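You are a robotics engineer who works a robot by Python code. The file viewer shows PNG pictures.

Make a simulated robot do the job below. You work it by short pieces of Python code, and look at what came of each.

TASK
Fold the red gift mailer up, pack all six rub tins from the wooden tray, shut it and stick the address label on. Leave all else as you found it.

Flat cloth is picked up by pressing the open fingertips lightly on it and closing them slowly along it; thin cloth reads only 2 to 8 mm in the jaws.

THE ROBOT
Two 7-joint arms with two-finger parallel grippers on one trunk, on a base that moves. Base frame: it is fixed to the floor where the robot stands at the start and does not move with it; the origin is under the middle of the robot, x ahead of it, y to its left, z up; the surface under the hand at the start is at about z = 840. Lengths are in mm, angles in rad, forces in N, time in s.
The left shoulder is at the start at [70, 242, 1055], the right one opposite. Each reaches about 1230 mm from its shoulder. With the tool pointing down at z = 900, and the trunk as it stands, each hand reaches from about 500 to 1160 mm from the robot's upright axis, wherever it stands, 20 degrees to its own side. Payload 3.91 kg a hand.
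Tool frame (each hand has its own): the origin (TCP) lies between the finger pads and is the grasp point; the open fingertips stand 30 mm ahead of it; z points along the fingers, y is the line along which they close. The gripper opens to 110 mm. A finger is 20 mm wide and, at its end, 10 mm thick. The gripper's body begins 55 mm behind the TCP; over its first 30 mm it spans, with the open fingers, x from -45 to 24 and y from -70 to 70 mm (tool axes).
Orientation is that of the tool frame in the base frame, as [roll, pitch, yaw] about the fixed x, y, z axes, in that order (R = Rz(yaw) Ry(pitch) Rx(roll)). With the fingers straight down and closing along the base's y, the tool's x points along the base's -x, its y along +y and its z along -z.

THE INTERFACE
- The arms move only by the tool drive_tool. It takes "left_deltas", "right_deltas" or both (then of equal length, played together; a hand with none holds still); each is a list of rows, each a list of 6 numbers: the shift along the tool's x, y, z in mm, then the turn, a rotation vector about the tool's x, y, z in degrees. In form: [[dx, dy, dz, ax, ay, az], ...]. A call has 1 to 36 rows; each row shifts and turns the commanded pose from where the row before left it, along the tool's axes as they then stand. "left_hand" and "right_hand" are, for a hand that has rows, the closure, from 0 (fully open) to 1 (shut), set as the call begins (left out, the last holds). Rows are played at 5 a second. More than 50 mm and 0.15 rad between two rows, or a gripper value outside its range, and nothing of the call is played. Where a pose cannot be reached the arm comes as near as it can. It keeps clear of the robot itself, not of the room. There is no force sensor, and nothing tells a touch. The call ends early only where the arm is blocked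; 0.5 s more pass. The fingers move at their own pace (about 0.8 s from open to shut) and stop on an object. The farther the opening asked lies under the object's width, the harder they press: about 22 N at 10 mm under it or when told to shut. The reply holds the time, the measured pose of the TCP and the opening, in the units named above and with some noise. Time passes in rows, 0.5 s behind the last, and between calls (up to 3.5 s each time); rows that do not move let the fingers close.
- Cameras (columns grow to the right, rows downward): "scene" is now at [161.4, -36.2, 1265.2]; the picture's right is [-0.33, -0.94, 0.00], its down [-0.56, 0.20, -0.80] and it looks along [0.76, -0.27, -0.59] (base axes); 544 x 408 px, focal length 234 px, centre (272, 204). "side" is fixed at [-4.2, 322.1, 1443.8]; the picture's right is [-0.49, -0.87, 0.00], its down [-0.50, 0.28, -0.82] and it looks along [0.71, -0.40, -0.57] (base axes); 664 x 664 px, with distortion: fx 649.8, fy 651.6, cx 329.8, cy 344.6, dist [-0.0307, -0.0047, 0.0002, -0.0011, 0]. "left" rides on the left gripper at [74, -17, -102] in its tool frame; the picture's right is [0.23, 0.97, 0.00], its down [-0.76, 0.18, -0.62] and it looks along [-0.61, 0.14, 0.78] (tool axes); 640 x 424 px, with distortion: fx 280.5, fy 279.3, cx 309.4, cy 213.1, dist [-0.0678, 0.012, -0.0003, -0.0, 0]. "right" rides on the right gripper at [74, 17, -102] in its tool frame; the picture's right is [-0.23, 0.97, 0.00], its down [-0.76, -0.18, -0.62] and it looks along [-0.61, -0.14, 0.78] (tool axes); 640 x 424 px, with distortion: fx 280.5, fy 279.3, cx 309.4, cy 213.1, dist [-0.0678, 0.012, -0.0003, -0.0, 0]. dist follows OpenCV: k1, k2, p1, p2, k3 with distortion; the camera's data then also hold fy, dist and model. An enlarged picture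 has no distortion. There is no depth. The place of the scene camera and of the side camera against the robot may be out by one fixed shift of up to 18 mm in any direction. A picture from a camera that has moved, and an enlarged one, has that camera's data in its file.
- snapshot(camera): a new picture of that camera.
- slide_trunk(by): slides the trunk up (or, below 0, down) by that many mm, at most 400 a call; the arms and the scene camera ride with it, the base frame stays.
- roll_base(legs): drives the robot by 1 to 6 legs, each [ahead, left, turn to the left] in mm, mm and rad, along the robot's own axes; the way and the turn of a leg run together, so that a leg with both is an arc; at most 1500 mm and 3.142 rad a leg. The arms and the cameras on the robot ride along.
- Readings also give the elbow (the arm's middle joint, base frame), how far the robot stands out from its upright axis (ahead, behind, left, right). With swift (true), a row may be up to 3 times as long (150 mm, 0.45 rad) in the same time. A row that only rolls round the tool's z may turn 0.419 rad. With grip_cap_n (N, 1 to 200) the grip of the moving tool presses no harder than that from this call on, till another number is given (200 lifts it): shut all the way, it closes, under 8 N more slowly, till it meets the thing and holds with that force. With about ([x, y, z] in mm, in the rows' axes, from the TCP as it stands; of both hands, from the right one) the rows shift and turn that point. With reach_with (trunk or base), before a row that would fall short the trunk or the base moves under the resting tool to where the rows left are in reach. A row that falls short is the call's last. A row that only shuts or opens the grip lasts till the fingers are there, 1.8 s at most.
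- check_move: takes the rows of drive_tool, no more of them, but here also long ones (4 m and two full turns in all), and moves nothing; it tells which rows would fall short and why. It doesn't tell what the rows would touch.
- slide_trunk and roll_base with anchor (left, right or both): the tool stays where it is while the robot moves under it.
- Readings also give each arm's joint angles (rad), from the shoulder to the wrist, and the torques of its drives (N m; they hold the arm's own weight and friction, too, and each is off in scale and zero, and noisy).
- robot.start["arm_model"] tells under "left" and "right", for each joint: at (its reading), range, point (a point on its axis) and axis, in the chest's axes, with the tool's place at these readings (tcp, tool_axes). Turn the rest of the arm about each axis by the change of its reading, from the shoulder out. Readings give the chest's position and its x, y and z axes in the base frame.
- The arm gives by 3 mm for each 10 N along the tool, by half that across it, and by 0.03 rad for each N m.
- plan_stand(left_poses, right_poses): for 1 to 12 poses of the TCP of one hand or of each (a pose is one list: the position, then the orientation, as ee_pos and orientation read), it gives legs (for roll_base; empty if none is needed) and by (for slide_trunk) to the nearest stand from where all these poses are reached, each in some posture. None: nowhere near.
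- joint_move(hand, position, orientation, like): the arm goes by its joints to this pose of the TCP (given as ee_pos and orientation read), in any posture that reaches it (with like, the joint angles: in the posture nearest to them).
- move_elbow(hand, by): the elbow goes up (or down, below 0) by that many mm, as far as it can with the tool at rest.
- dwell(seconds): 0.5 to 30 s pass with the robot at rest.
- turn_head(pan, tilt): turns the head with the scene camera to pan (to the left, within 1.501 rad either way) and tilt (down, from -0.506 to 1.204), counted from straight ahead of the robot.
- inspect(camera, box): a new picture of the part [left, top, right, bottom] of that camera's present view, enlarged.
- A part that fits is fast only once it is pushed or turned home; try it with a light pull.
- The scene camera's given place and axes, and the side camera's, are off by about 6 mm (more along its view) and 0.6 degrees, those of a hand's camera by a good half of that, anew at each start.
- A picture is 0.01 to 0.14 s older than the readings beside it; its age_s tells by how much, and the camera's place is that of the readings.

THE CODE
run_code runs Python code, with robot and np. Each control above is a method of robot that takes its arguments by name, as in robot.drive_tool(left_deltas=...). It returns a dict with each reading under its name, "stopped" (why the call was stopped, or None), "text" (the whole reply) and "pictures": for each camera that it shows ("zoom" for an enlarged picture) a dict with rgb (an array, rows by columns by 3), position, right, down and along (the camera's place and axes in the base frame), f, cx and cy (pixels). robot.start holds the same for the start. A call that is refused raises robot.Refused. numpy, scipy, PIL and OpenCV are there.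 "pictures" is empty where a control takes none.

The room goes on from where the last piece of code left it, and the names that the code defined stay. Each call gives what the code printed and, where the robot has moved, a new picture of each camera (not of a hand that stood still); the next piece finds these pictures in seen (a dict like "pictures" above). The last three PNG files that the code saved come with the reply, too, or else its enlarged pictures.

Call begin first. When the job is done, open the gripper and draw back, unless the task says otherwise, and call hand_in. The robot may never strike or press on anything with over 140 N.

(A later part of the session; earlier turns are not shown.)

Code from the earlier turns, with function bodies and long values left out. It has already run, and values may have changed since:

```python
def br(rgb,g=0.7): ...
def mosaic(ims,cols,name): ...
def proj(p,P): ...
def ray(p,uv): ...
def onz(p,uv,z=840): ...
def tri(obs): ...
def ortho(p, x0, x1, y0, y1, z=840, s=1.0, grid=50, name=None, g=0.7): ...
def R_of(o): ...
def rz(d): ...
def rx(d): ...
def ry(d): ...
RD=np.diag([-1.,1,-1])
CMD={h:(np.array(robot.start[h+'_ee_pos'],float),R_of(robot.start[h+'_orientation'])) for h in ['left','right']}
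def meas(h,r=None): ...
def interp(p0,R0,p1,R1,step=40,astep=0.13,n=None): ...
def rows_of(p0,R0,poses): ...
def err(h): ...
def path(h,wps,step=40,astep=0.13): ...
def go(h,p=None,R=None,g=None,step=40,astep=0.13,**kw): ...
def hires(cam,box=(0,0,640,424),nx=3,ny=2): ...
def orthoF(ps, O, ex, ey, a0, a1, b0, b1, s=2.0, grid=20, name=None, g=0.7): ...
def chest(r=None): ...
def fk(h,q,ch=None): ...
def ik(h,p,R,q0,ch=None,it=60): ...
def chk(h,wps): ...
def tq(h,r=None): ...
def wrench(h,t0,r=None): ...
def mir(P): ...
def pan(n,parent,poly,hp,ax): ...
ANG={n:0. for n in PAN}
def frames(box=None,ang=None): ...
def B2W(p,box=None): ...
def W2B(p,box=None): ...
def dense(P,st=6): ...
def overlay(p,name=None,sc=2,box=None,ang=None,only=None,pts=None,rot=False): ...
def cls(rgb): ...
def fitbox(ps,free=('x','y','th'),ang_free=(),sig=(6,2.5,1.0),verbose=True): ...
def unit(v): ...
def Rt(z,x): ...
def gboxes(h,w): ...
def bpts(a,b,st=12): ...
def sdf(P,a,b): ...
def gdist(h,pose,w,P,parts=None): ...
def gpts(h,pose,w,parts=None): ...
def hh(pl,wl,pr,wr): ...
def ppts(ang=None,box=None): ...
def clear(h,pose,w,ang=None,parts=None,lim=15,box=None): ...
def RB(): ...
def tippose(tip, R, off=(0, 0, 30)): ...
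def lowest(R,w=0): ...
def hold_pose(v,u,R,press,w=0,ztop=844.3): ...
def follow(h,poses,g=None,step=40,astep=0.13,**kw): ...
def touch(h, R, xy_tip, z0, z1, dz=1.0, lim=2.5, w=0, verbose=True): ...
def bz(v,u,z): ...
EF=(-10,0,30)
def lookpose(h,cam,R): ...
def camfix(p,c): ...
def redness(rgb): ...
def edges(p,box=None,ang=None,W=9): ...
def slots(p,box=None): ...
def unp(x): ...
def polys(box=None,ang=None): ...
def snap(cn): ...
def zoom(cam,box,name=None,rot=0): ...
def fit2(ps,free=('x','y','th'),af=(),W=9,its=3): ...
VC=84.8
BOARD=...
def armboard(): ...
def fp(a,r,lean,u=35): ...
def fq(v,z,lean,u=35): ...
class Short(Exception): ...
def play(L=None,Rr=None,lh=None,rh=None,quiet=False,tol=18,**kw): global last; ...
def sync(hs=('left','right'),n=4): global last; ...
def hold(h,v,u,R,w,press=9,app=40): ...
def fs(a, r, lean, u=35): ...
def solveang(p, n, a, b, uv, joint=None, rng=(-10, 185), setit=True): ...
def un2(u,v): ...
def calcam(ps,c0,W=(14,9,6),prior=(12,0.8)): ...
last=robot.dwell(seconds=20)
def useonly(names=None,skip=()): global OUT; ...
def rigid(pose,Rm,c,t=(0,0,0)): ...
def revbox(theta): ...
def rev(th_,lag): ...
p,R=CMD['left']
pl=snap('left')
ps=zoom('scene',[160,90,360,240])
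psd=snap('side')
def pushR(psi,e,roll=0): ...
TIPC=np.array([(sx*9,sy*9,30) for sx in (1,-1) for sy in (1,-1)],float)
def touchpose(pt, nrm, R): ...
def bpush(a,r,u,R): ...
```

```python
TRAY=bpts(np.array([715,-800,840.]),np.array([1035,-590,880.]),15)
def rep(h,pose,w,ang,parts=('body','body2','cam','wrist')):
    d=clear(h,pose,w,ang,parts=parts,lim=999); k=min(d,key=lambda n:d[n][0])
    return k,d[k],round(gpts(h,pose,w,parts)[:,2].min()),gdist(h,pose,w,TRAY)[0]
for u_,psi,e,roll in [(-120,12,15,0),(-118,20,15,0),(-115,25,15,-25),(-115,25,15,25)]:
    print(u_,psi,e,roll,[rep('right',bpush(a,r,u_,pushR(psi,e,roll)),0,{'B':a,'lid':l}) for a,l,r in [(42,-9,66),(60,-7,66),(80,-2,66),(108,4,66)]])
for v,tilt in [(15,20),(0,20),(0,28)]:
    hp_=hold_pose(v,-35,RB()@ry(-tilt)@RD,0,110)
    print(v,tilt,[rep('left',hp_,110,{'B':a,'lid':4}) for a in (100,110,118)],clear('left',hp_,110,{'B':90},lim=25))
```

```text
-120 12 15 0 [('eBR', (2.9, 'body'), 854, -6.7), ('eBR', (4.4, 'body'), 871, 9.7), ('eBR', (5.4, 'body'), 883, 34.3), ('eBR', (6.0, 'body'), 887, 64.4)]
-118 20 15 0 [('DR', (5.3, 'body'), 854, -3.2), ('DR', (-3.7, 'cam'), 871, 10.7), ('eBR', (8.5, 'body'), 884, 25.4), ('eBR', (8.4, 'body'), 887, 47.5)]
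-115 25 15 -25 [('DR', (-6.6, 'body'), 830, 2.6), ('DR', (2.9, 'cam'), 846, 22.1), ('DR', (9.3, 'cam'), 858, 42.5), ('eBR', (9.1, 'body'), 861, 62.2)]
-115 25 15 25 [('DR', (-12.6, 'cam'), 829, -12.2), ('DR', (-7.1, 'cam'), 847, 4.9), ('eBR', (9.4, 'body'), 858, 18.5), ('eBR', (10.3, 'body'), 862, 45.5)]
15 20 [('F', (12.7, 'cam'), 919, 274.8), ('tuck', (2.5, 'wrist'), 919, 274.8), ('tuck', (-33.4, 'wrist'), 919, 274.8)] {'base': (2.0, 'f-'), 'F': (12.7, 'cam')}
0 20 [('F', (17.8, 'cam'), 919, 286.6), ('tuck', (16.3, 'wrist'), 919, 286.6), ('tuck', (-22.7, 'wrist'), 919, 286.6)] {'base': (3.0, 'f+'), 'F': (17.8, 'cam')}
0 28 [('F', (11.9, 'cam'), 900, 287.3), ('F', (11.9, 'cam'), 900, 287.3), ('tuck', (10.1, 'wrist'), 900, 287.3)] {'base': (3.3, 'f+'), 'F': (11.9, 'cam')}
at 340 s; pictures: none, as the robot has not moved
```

```python
TRAY=np.vstack([bpts(np.array([715,-800,840.]),np.array([1035,-590,860.]),15),bpts(np.array([745,-790,840.]),np.array([1020,-640,880.]),15)])
for r,u_,psi,e,roll in [(92,-112,8,10,0),(92,-112,15,10,0),(92,-112,15,5,-15),(85,-114,12,12,-10)]:
    print(r,u_,psi,e,roll,[rep('right',bpush(a,r,u_,pushR(psi,e,roll)),0,{'B':a,'lid':l}) for a,l in [(42,-9),(60,-5),(80,0),(108,6)]])
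```

```text
92 -112 8 10 0 [('eBR', (-2.3, 'body'), 864, 13.4), ('eBR', (-1.3, 'body'), 885, 35.5), ('eBR', (0.5, 'body'), 901, 61.5), ('eBR', (3.3, 'body'), 904, 95.3)]
92 -112 15 10 0 [('DR', (0.2, 'body'), 864, 5.6), ('eBR', (4.4, 'body'), 885, 34.8), ('eBR', (3.1, 'body'), 901, 54.9), ('eBR', (4.1, 'body'), 904, 81.0)]
92 -112 15 5 -15 [('DR', (1.7, 'body'), 839, -2.2), ('eBR', (1.6, 'body'), 860, 23.6), ('eBR', (-0.2, 'body'), 876, 49.9), ('eBR', (-4.8, 'body'), 878, 78.5)]
85 -114 12 12 -10 [('DR', (-2.2, 'body'), 851, 20.9), ('eBR', (3.1, 'body'), 871, 45.8), ('eBR', (3.1, 'body'), 886, 66.0), ('eBR', (1.0, 'body'), 888, 89.6)]
at 340 s; pictures: none, as the robot has not moved
```

```python
pr=snap('right'); ps=zoom('scene',[300,110,380,170],'b.png')
orthoF(hires('right',(340,0,640,200),2,1),[0,0,856],[1,0,0],[0,1,0],680,1060,-830,-560,s=2.5,name='a.png')
print(tri([(pr,(392,152)),(zoom('scene',[160,90,360,240]),(1119/2,345/2))]))
```

```text
(array([ 721.75600166, -793.34815507,  831.68605329]), [np.float64(7.775493496878543), np.float64(7.775493496878412)])
at 340 s; pictures: b.png, a.png
```

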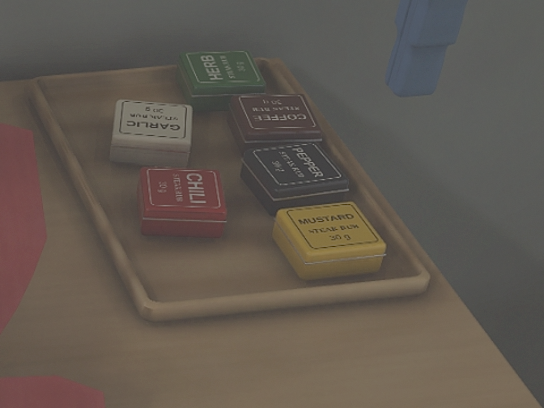

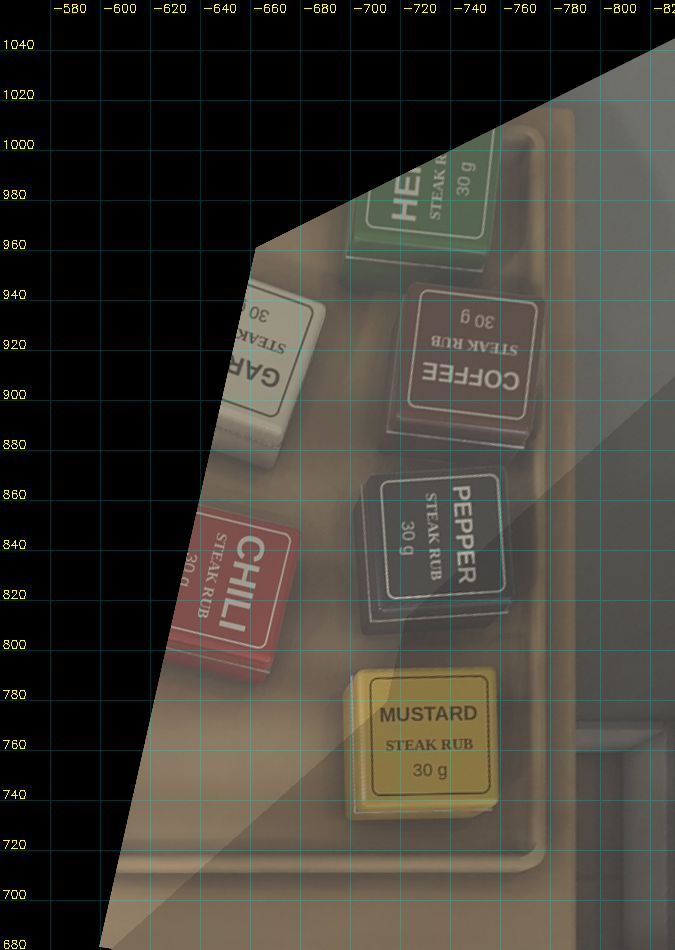

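```python
TRAY=np.vstack([bpts(np.array([712,-795,840.]),np.array([1035,-585,854.]),15),bpts(np.array([738,-790,840.]),np.array([1020,-610,868.]),15)])
Rh=RB()@ry(-24)@RD
follow('left',[hold_pose(0,-35,Rh,-150,110)],g=0.0)
hold('left',0,-35,Rh,110,press=7,app=40)
Rp=pushR(14,12)
s0=bpush(38,96,-114,Rp); s1=bpush(38,100,-205,Rp); s2=(s1[0]+[0,-10,110],Rp)
for s in (s2,s1,s0): print(rep('right',s,0,{},parts=None))
chk('right',[(s2[0]+[0,0,60],Rp),s2,s1,s0]+[bpush(a,90,-114,Rp) for a in (60,80,100)])
```

```text
left [ 458.  -356.1 1023.9] err [-3.6  0.2 -1.9] [ 0.3 -0.1 -0.2] w 109.8
left [ 460.  -356.1  874.1] err [-1.6  0.2  5.3] [ 0.  -0.4 -0.2] w 109.9
hold force [-2.1  2.4 21.6]
('DR', (53.9, 'f+'), 976, 108.2)
('eBR', (34.6, 'f-'), 866, 0.5)
('eBR', (6.9, 'body'), 864, 13.8)
right every row is in reach
at 345 s; pictures: scene, left, side
```

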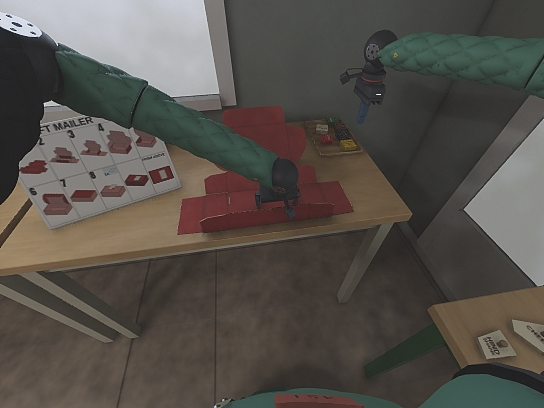

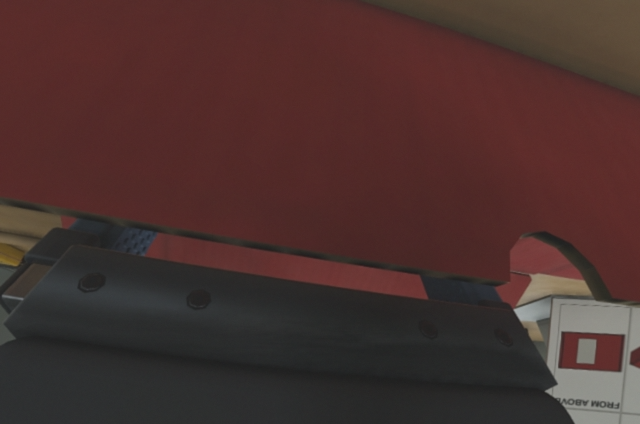

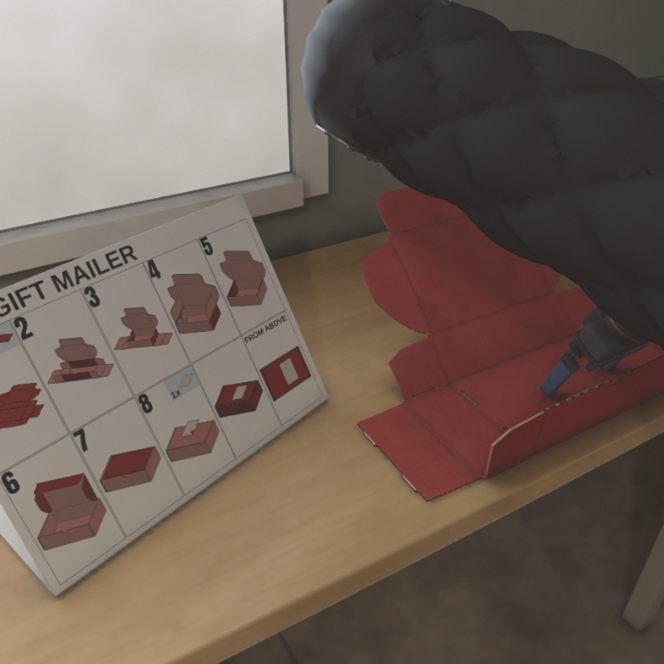

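```python
s1=bpush(40,98,-185,pushR(6,20)); s2=(s1[0]+[0,-15,110],s1[1]); s0=bpush(39,94,-114,Rp)
tr=interp(*s2,*s1,step=20)+interp(*s1,*s0,step=10)
for s in tr: print(rep('right',s,0,{},parts=None))
```

```text
('DR', (38.2, 'f+'), 973, 105.8)
('DR', (24.0, 'f+'), 955, 87.9)
('DR', (14.9, 'f+'), 936, 70.1)
('DR', (9.0, 'f+'), 918, 53.0)
('DR', (10.4, 'f+'), 900, 37.0)
('DR', (22.5, 'f-'), 881, 22.1)
('DR', (17.6, 'f-'), 879, 20.1)
('DR', (12.8, 'f-'), 877, 18.4)
('DR', (9.4, 'f-'), 874, 17.8)
('DR', (8.2, 'f-'), 872, 17.6)
('DR', (7.6, 'f-'), 870, 17.3)
('DR', (4.9, 'g-'), 868, 16.5)
('DR', (5.3, 'g-'), 866, 16.4)
('DR', (6.2, 'g-'), 864, 14.6)
at 345 s; pictures: none, as the robot has not moved
```

```python
s1=(s1[0]+[0,-8,0],s1[1]); s2=(s2[0]+[0,-10,0],s2[1])
follow('right',[(s2[0]+[0,0,50],s2[1]),s2])
follow('right',[s1],step=15); follow('right',[s0],step=10)
ps=zoom('scene',[160,90,360,240],'a.png')
follow('right',[bpush(a,90,-114,Rp) for a in np.arange(44,101,4)])
ANG.update(B=100,lid=2,tuck=0)
overlay(snap('side'),'b.png',sc=1.5)
```

```text
right [ 642.9 -559.4 1015.4] err [-2.6 -0.1  0.7] [0.  0.1 0.2] w 0.3
right [ 643.3 -543.3  906.7] err [-2.2 -1.   2. ] [0.  0.1 0.2] w 0.3
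right [ 646.  -464.2  897.2] err [-1.6 -0.4  0.7] [0.1 0.1 0. ] w 0.3
right [ 560.  -465.2  939.9] err [-1.  -1.4  1. ] [0.1 0.  0. ] w 0.3
at 355 s; pictures: scene, right, side, a.png, b.png
```

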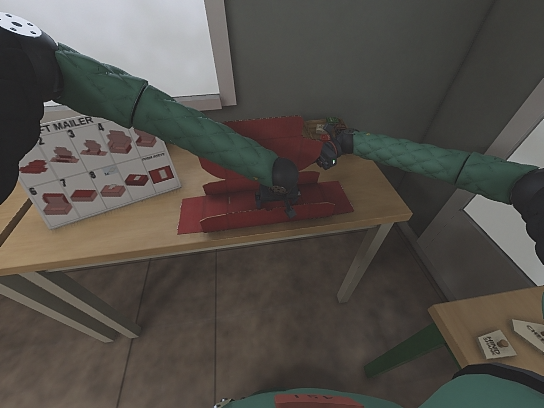

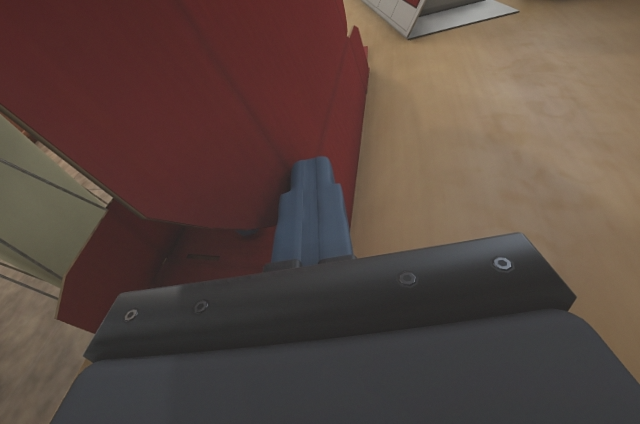

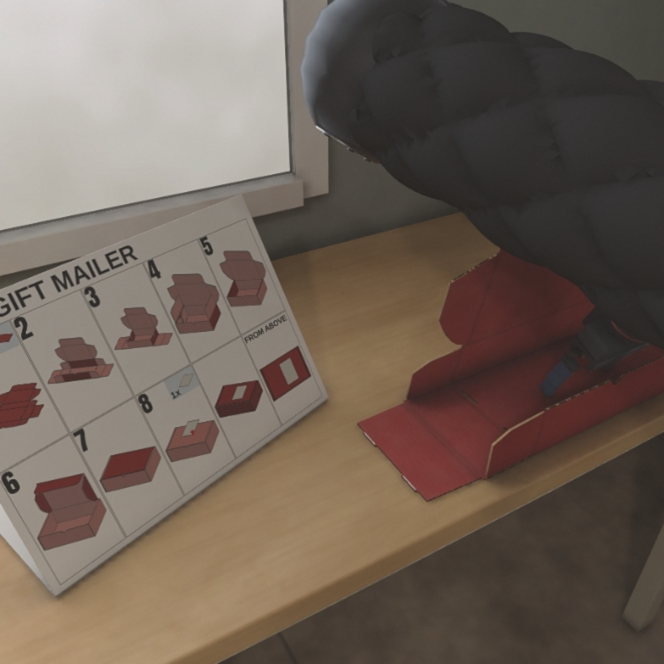

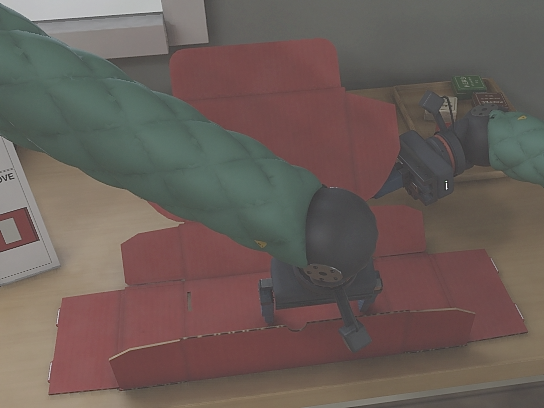

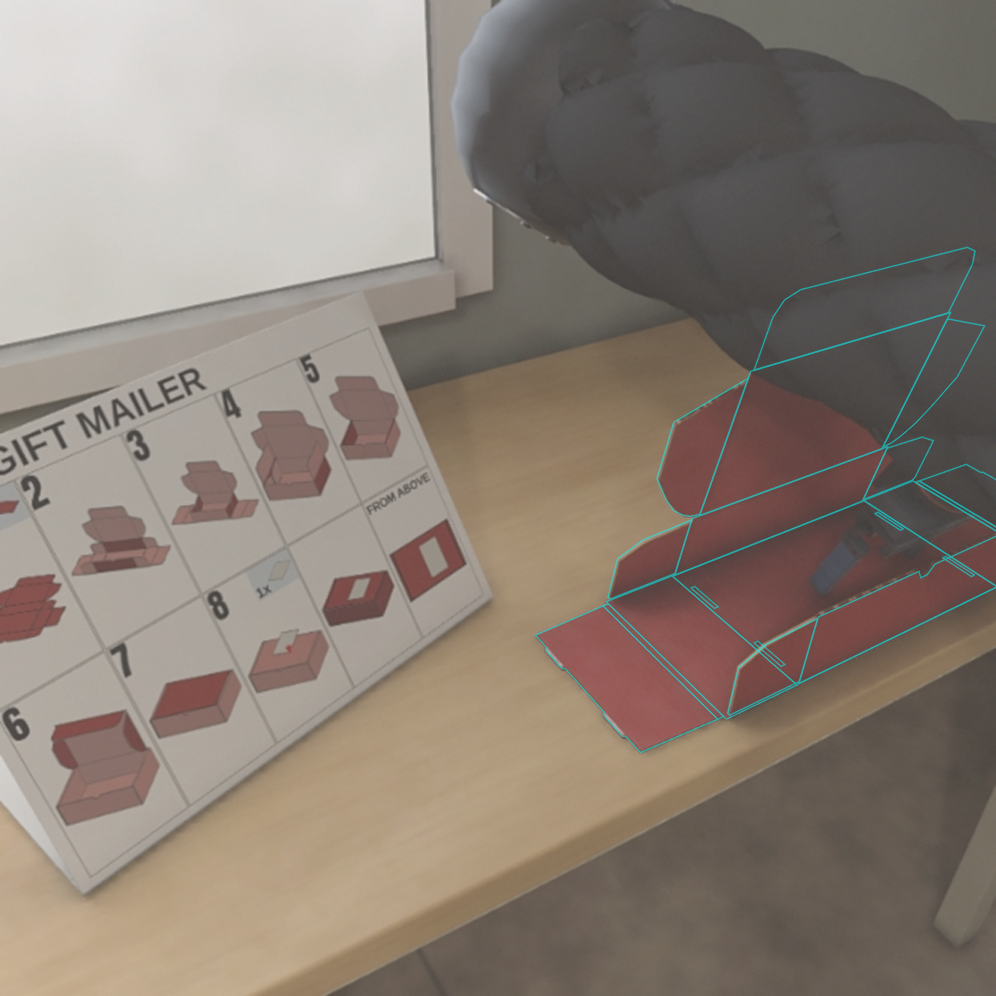

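```python
follow('right',[bpush(a,90,-114,Rp) for a in np.arange(94,47,-6)])
p,R=CMD['left']; follow('left',[(p+[0,0,110],R)])
Rb=RB()@ry(-68)@RD
wb=70
def blk(v,z=14): return tippose(B2W([v,-80,z]),Rb,EF)
def pr_(a): 
    k=np.clip((a-70)/55,0,1); return bpush(a,90-6*k,-114+4*k,pushR(14+16*k,12+26*k))
for a,l in [(60,-5),(80,0),(100,2),(120,8),(141,14)]:
    print(a,rep('right',pr_(a),0,{'B':a,'lid':l}),rep('left',blk(-87),wb,{'B':a,'lid':l,'tuck':l/3}),clear('right',pr_(a),0,{'B':a,'lid':l},lim=3))
P=gpts('left',blk(-87),wb); print(P[P[:,0]>358][:,2].min())
chk('left',[blk(-170,130),blk(-110),blk(-87)]); chk('right',[pr_(a) for a in (60,80,100,120,141)])
```

```text
right [ 630.6 -465.1  911.4] err [-1.6 -1.3  0.9] [0.1 0.1 0.1] w 0.3
left [ 459.4 -356.9  978.3] err [-2.2 -0.6 -0.5] [ 0.2 -0.1 -0.4] w 110.1
60 ('eBR', (6.1, 'body'), 887, 41.6) ('F', (65.3, 'body'), 791, 353.6) {'lid': (0.5, 'f-'), 'DR': (-0.8, 'g-')}
80 ('DR', (8.0, 'cam'), 909, 74.5) ('F', (65.3, 'body'), 791, 353.6) {'lid': (2.1, 'f-'), 'DR': (1.9, 'g-')}
100 ('DR', (4.1, 'body'), 926, 109.5) ('F', (65.3, 'body'), 791, 353.6) {'B': (1.7, 'f-'), 'lid': (1.1, 'f-'), 'DR': (0.7, 'f-')}
120 ('DR', (22.9, 'body'), 933, 137.8) ('F', (65.3, 'body'), 791, 353.6) {'B': (2.6, 'f-'), 'lid': (0.8, 'f-'), 'DR': (1.0, 'f-')}
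141 ('eBR', (38.9, 'body'), 920, 142.2) ('tuck', (42.4, 'body2'), 791, 353.6) {'lid': (1.9, 'f-'), 'DR': (1.3, 'f-')}
838.5324232006902
left every row is in reach
right every row is in reach
at 358 s; pictures: scene, right, left, side
```

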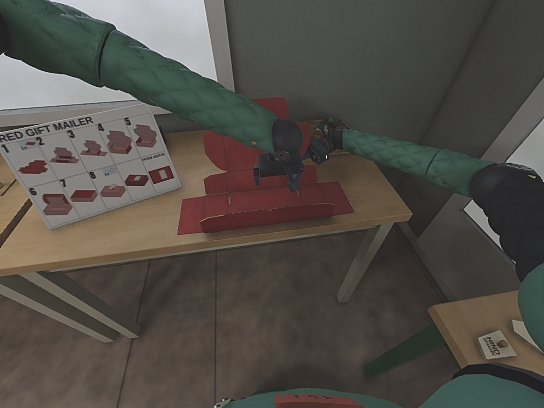

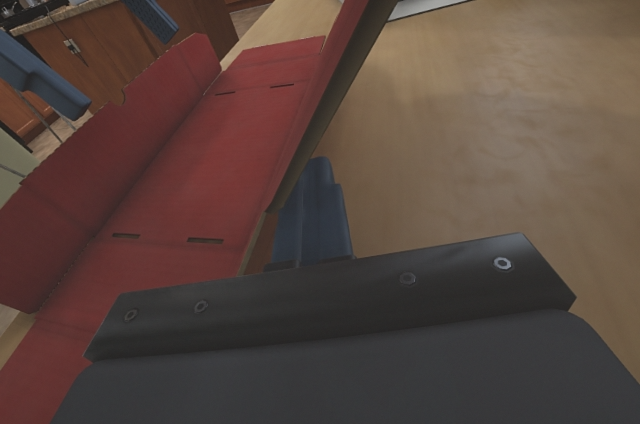

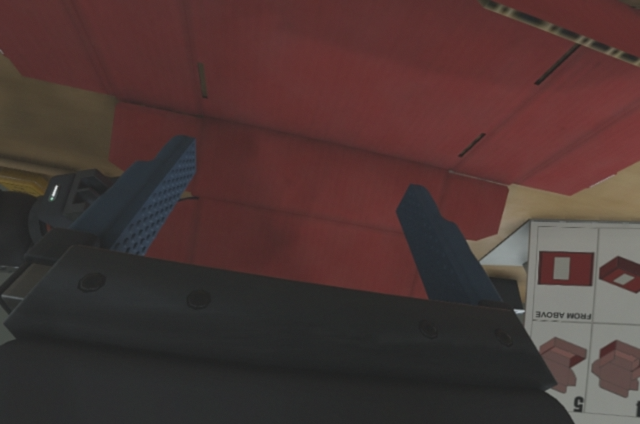

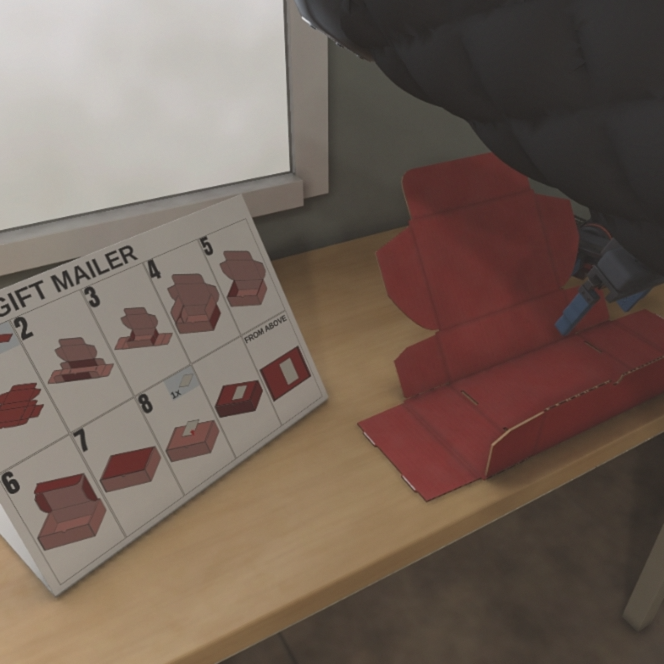

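```python
Rb=RB()@ry(-60)@RD
def blk(v,z=19): return tippose(B2W([v,-80,z]),Rb,EF)
follow('left',[blk(-150,150),blk(-115,40),blk(-100)],g=1-wb/110)
follow('left',[blk(-86)],step=5)
def pr_(a): 
    k=np.clip((a-70)/55,0,1); return bpush(a,np.interp(a,[55,100,141],[99,86,83]),-114+4*k,pushR(14+16*k,12+26*k))
follow('right',[pr_(a) for a in np.arange(52,113,4)])
ANG.update(B=112,lid=5,tuck=1)
overlay(snap('side'),'a.png',sc=1.5); overlay(zoom('scene',[160,90,360,240]),'b.png')
```

```text
left [ 342.8 -400.4  866.8] err [ 0.   0.9 -1.6] [ 0.   0.1 -0. ] w 70.0
left [ 355.1 -402.4  865.7] err [-1.7 -1.1 -2.7] [ 0.   0.1 -0. ] w 70.0
right [ 546.2 -456.6  941. ] err [-0.9 -1.5  0.5] [ 0.1 -0.1  0.1] w 0.3
at 366 s; pictures: scene, right, left, side, a.png, b.png
```

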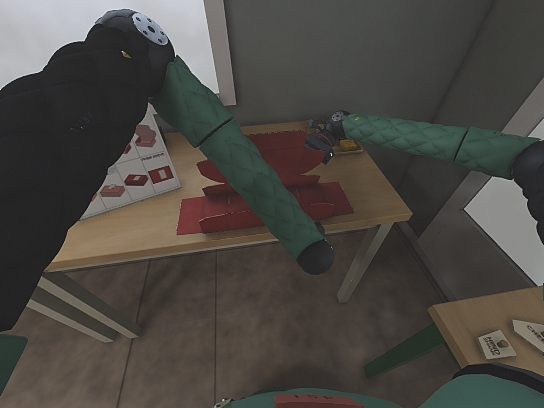

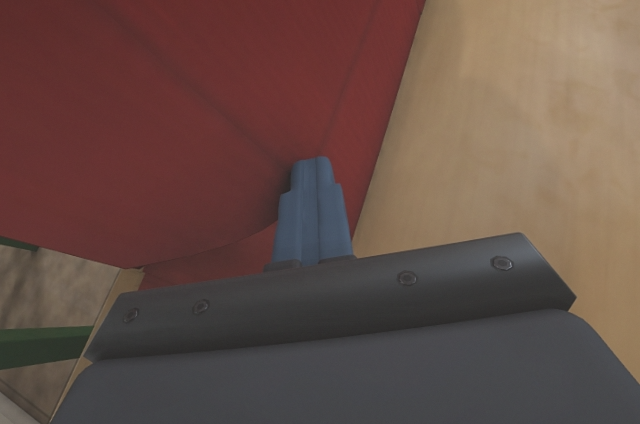

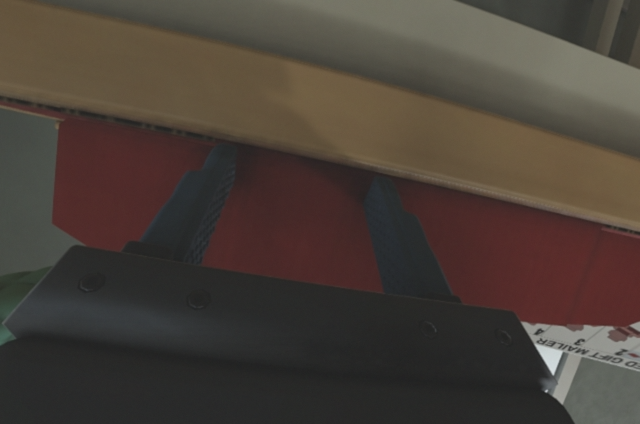

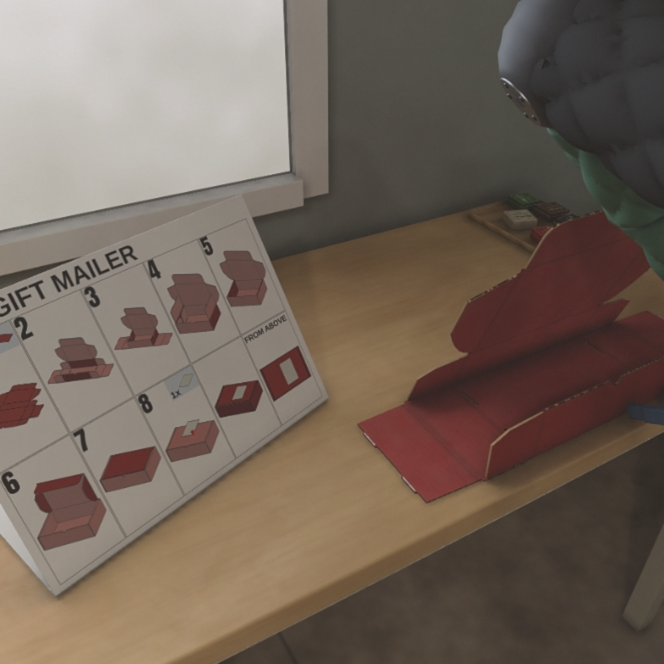

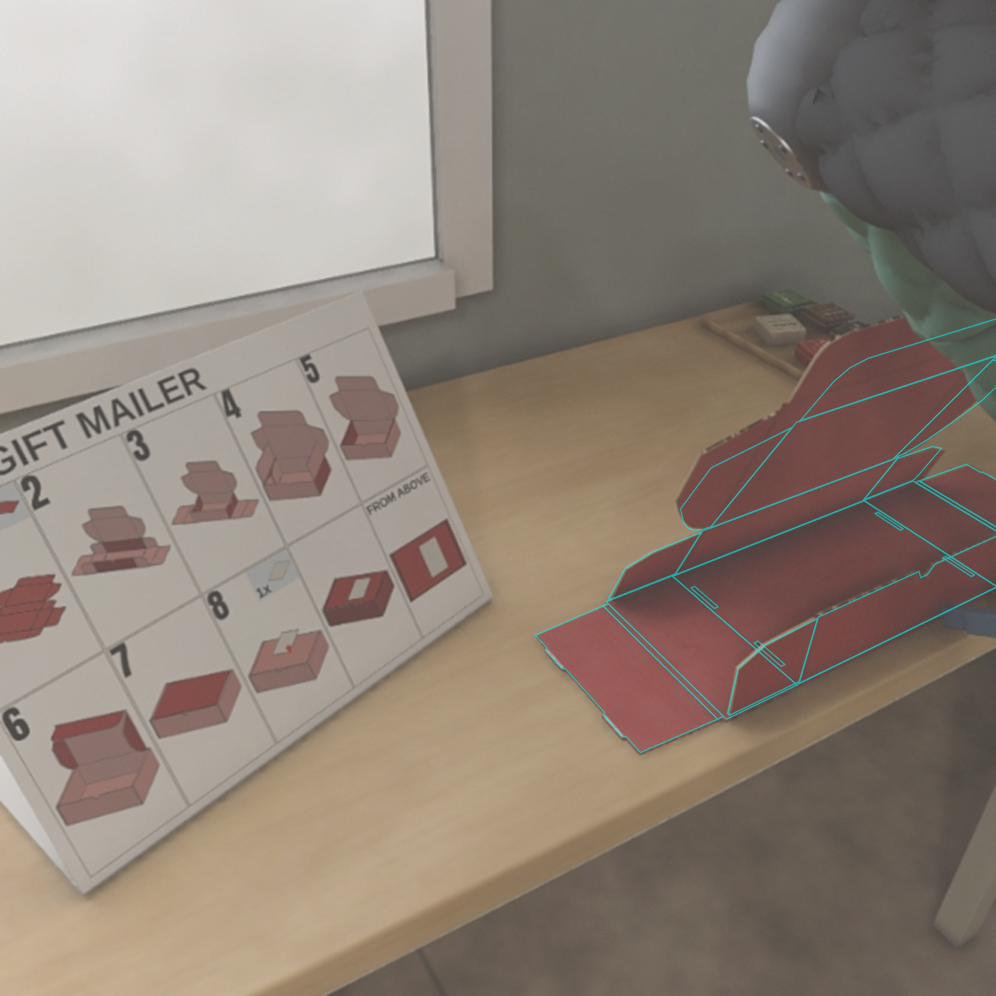

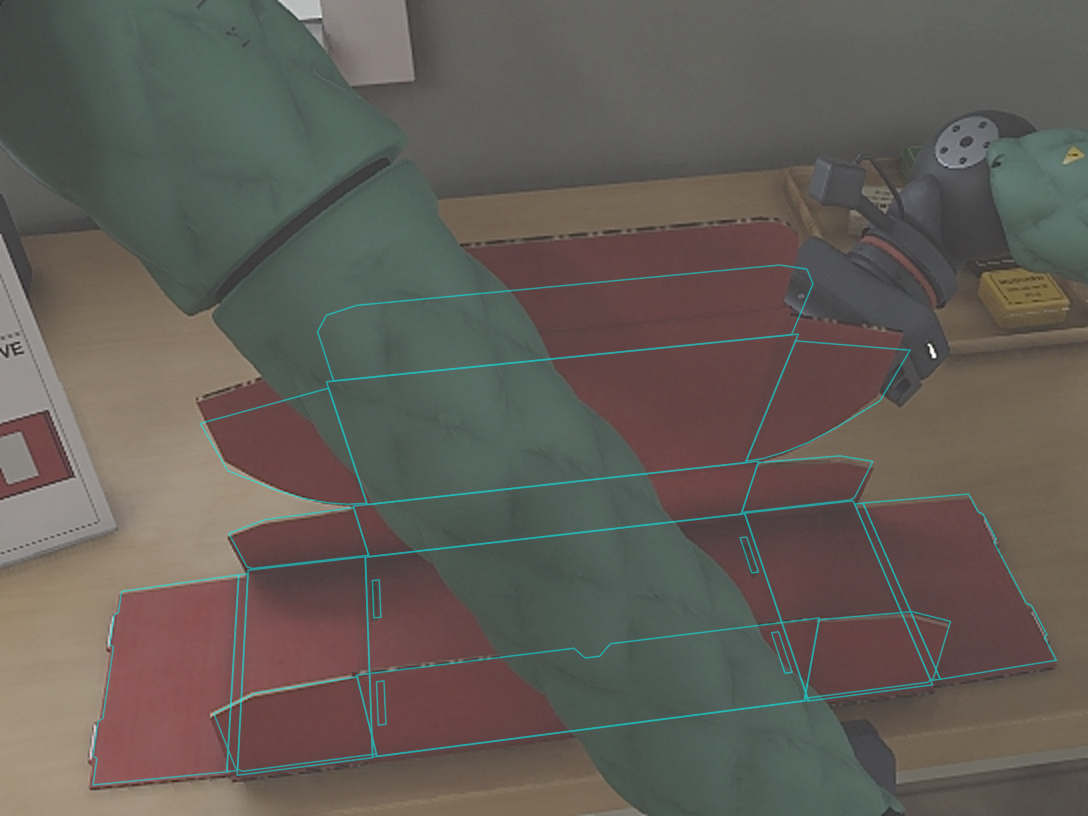

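```python
def armclear(h,ang=None,rad=52):
    e=np.array(last[h+'_elbow']); p,R=meas(h); wr=p-R[:,2]*190
    P=np.vstack(list(ppts(ang).values()))
    return round(min(np.linalg.norm(P-(e+(wr-e)*k),axis=1).min() for k in np.linspace(0,1,20))-rad)
print(armclear('left',{'B':141,'lid':8,'tuck':2}),last['left_elbow'])
follow('right',[pr_(a) for a in np.arange(116,141,3)])
ANG.update(B=140,lid=8,tuck=2)
overlay(snap('side'),'a.png',sc=1.5)
follow('right',[pr_(a) for a in np.arange(136,69,-5)])
ANG.update(B=90,lid=0,tuck=0)
overlay(snap('side'),'b.png',sc=1.5)
```

```text
21 [368.5, -108.8, 1329.6]
right [ 512.2 -454.   923.9] err [-1.1 -2.2  2.2] [ 0.  -0.2  0.2] w 0.3
right [ 607.1 -466.2  934.6] err [-1.8 -2.6  1.1] [ 0.1 -0.  -0.1] w 0.3
at 371 s; pictures: scene, right, side, a.png, b.png
```

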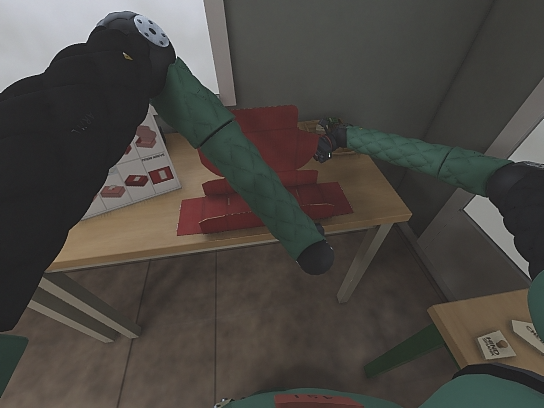

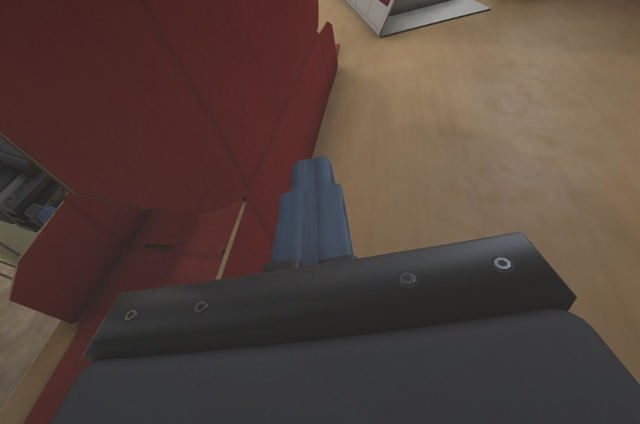

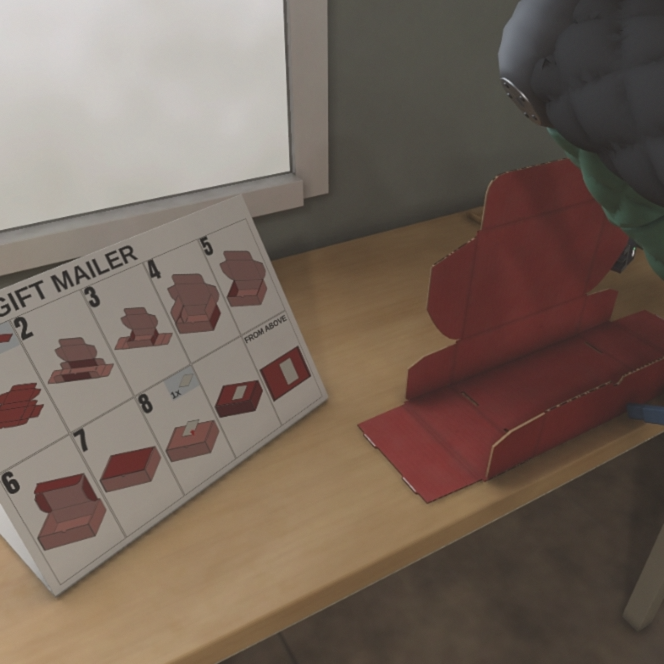

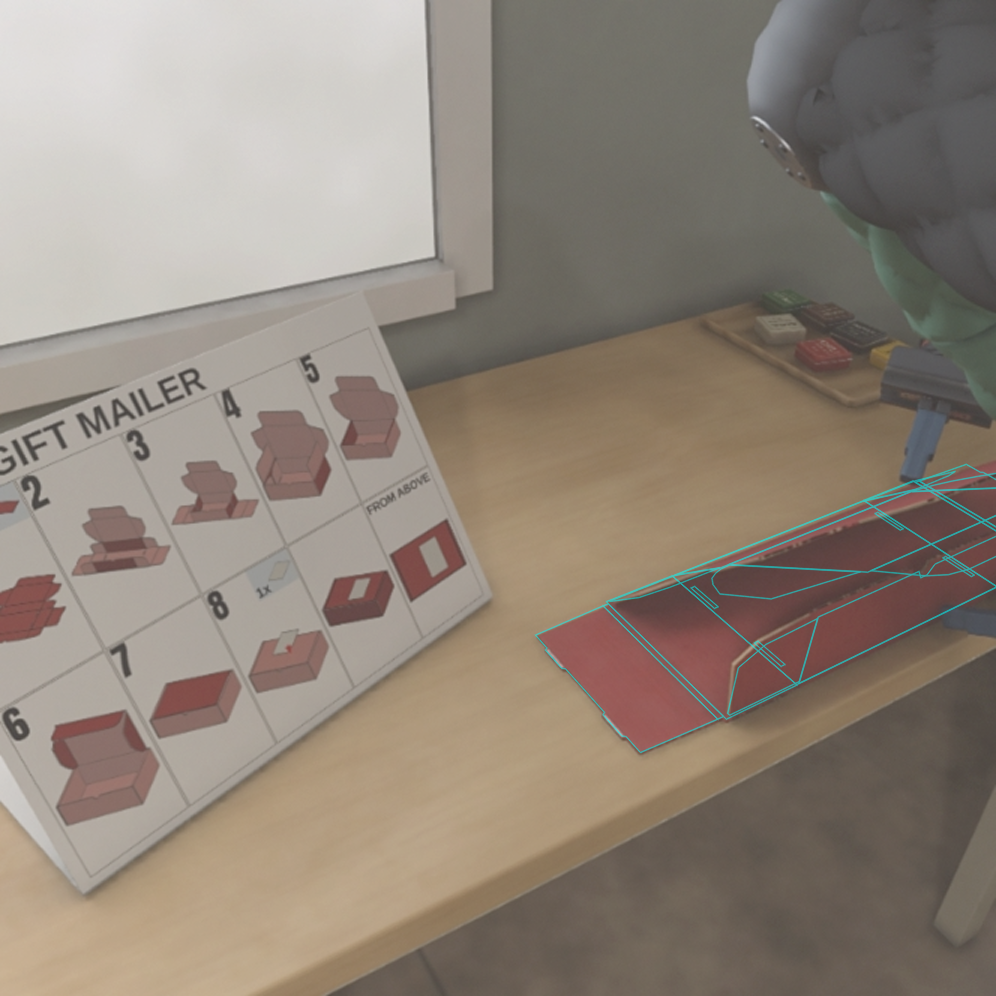

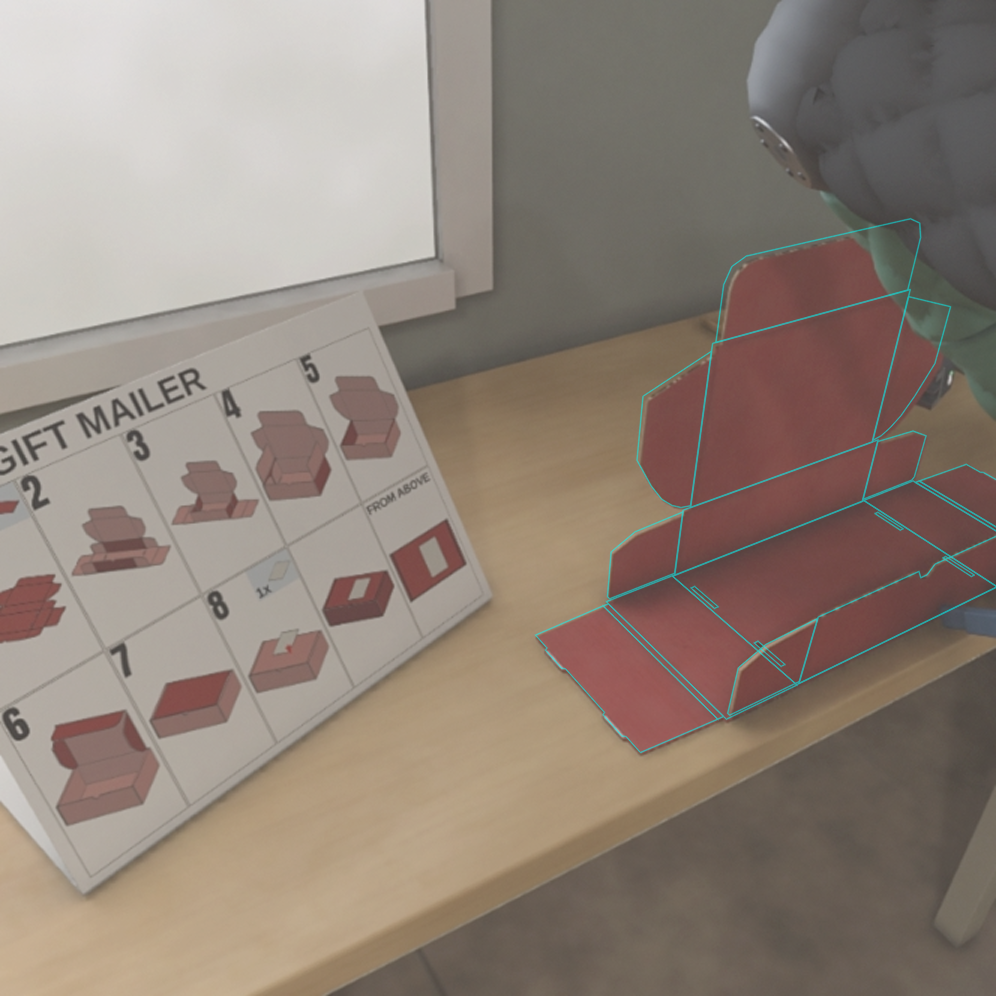

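```python
p,R=CMD['right']
follow('right',[(p+[0,-110,30],R),([560,-660,1030],rz(-45)@RD),([474,-600,1000],rz(-90)@RD)],g=0.0)
follow('left',[blk(-120,30),blk(-160,150),([380,-60,1030],RD)],g=1.0)
pl=snap('left'); ps=zoom('scene',[160,90,360,240]); psd=snap('side'); pr=snap('right')
fit2([pl,ps,psd,pr])
ANG.update(B=90.5,lid=1,tuck=0,F=88)
overlay(ps,'a.png'); overlay(pl,'b.png',rot=True)
def dirR(az,t,xd):
    # az: direction (box frame, degrees from +v toward +u) in which the hand leans by t from upright
    d=np.array([np.sin(np.radians(t))*np.cos(np.radians(az)),np.sin(np.radians(t))*np.sin(np.radians(az)),np.cos(np.radians(t))])
    return RB()@Rt(-d,xd)
def facepush(n,flat,R,ang,side=-1,gap=1.4):
    # tip against the outer (side=-1) or inner face of panel n at the flat point
    Rn,t=frames(None,ang)[n]; nr=Rn[:,2]*side
    return touchpose(Rn@np.r_[flat,-1.0]+t+nr*gap,nr,R)
def earpose(n,a,r=60,z=17):
    s=1 if n[-1]=='L' else -1; f=1 if n[1]=='B' else -1
    if f>0: az=np.interp(a,[-20,0,90,140],[80,80,112,135]); t=np.interp(a,[0,60,140],[42,40,30])
    else: az=np.interp(a,[0,90,140],[110,90,75]); t=22
    R=dirR(s*az,t,[-1,0,0])
    return facepush(n,(f*(VC+z),s*(128.4+r)),R,{n:a})
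for n in ('eFL','eBL'):
    print(n,[(a,)+rep('left',earpose(n,a),0,{n:a,'eFL':88 if n=='eBL' else a})[:3]+(clear('left',earpose(n,a),0,{n:a,'eFL':88 if n=='eBL' else a},parts=('f+','f-','g+','g-'),lim=4),gdist('left',earpose(n,a),0,BOARD)[0]) for a in (-15,0,30,60,90,115,138)])
```

```text
right [ 473.5 -601.9 1001.1] err [-0.5 -1.9  1.1] [-0.3 -0.1 -0. ] w 109.9
left [ 378.6  -58.9 1029.9] err [-1.4  1.1 -0.1] [-0.   0.1 -0.1] w 0.0
{'x': 472.5, 'y': -319.3, 'th': -0.2, 'z': 843.1} {} n [20, 70, 0, 37] res 0.6
eFL [(-15, 'eFL', (36.0, 'body'), 909, {'eFL': (0.5, 'g+')}, 235.3), (0, 'eFL', (37.1, 'body'), 910, {'eFL': (1.7, 'f+')}, 218.8), (30, 'eFL', (39.0, 'body'), 911, {'eFL': (3.0, 'f-')}, 189.7), (60, 'eFL', (39.8, 'body'), 913, {'eFL': (2.8, 'f-')}, 167.6), (90, 'eFL', (38.2, 'body'), 914, {'eFL': (2.8, 'f-')}, 161.1), (115, 'eFL', (37.2, 'body'), 912, {'eFL': (3.4, 'f-')}, 168.1), (138, 'eFL', (35.2, 'body'), 910, {'eFL': (3.7, 'f-')}, 184.4)]
eBL [(-15, 'DL', (18.2, 'body'), 872, {'eBL': (0.4, 'f+')}, 4.2), (0, 'DL', (13.1, 'body'), 872, {'eBL': (1.8, 'f+')}, 15.2), (30, 'DL', (10.8, 'body'), 877, {'eBL': (3.7, 'f-')}, 51.1), (60, 'DL', (9.5, 'body'), 877, {'eBL': (3.4, 'f-')}, 88.7), (90, 'DL', (33.1, 'body'), 883, {'eBL': (3.6, 'f-')}, 123.5), (115, 'eFL', (18.3, 'body'), 890, {'eBL': (3.0, 'f-')}, 147.7), (138, 'F', (7.8, 'cam'), 897, {'eBL': (3.7, 'f-')}, 165.2)]
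at 379 s; pictures: scene, right, left, side, a.png, b.png
```

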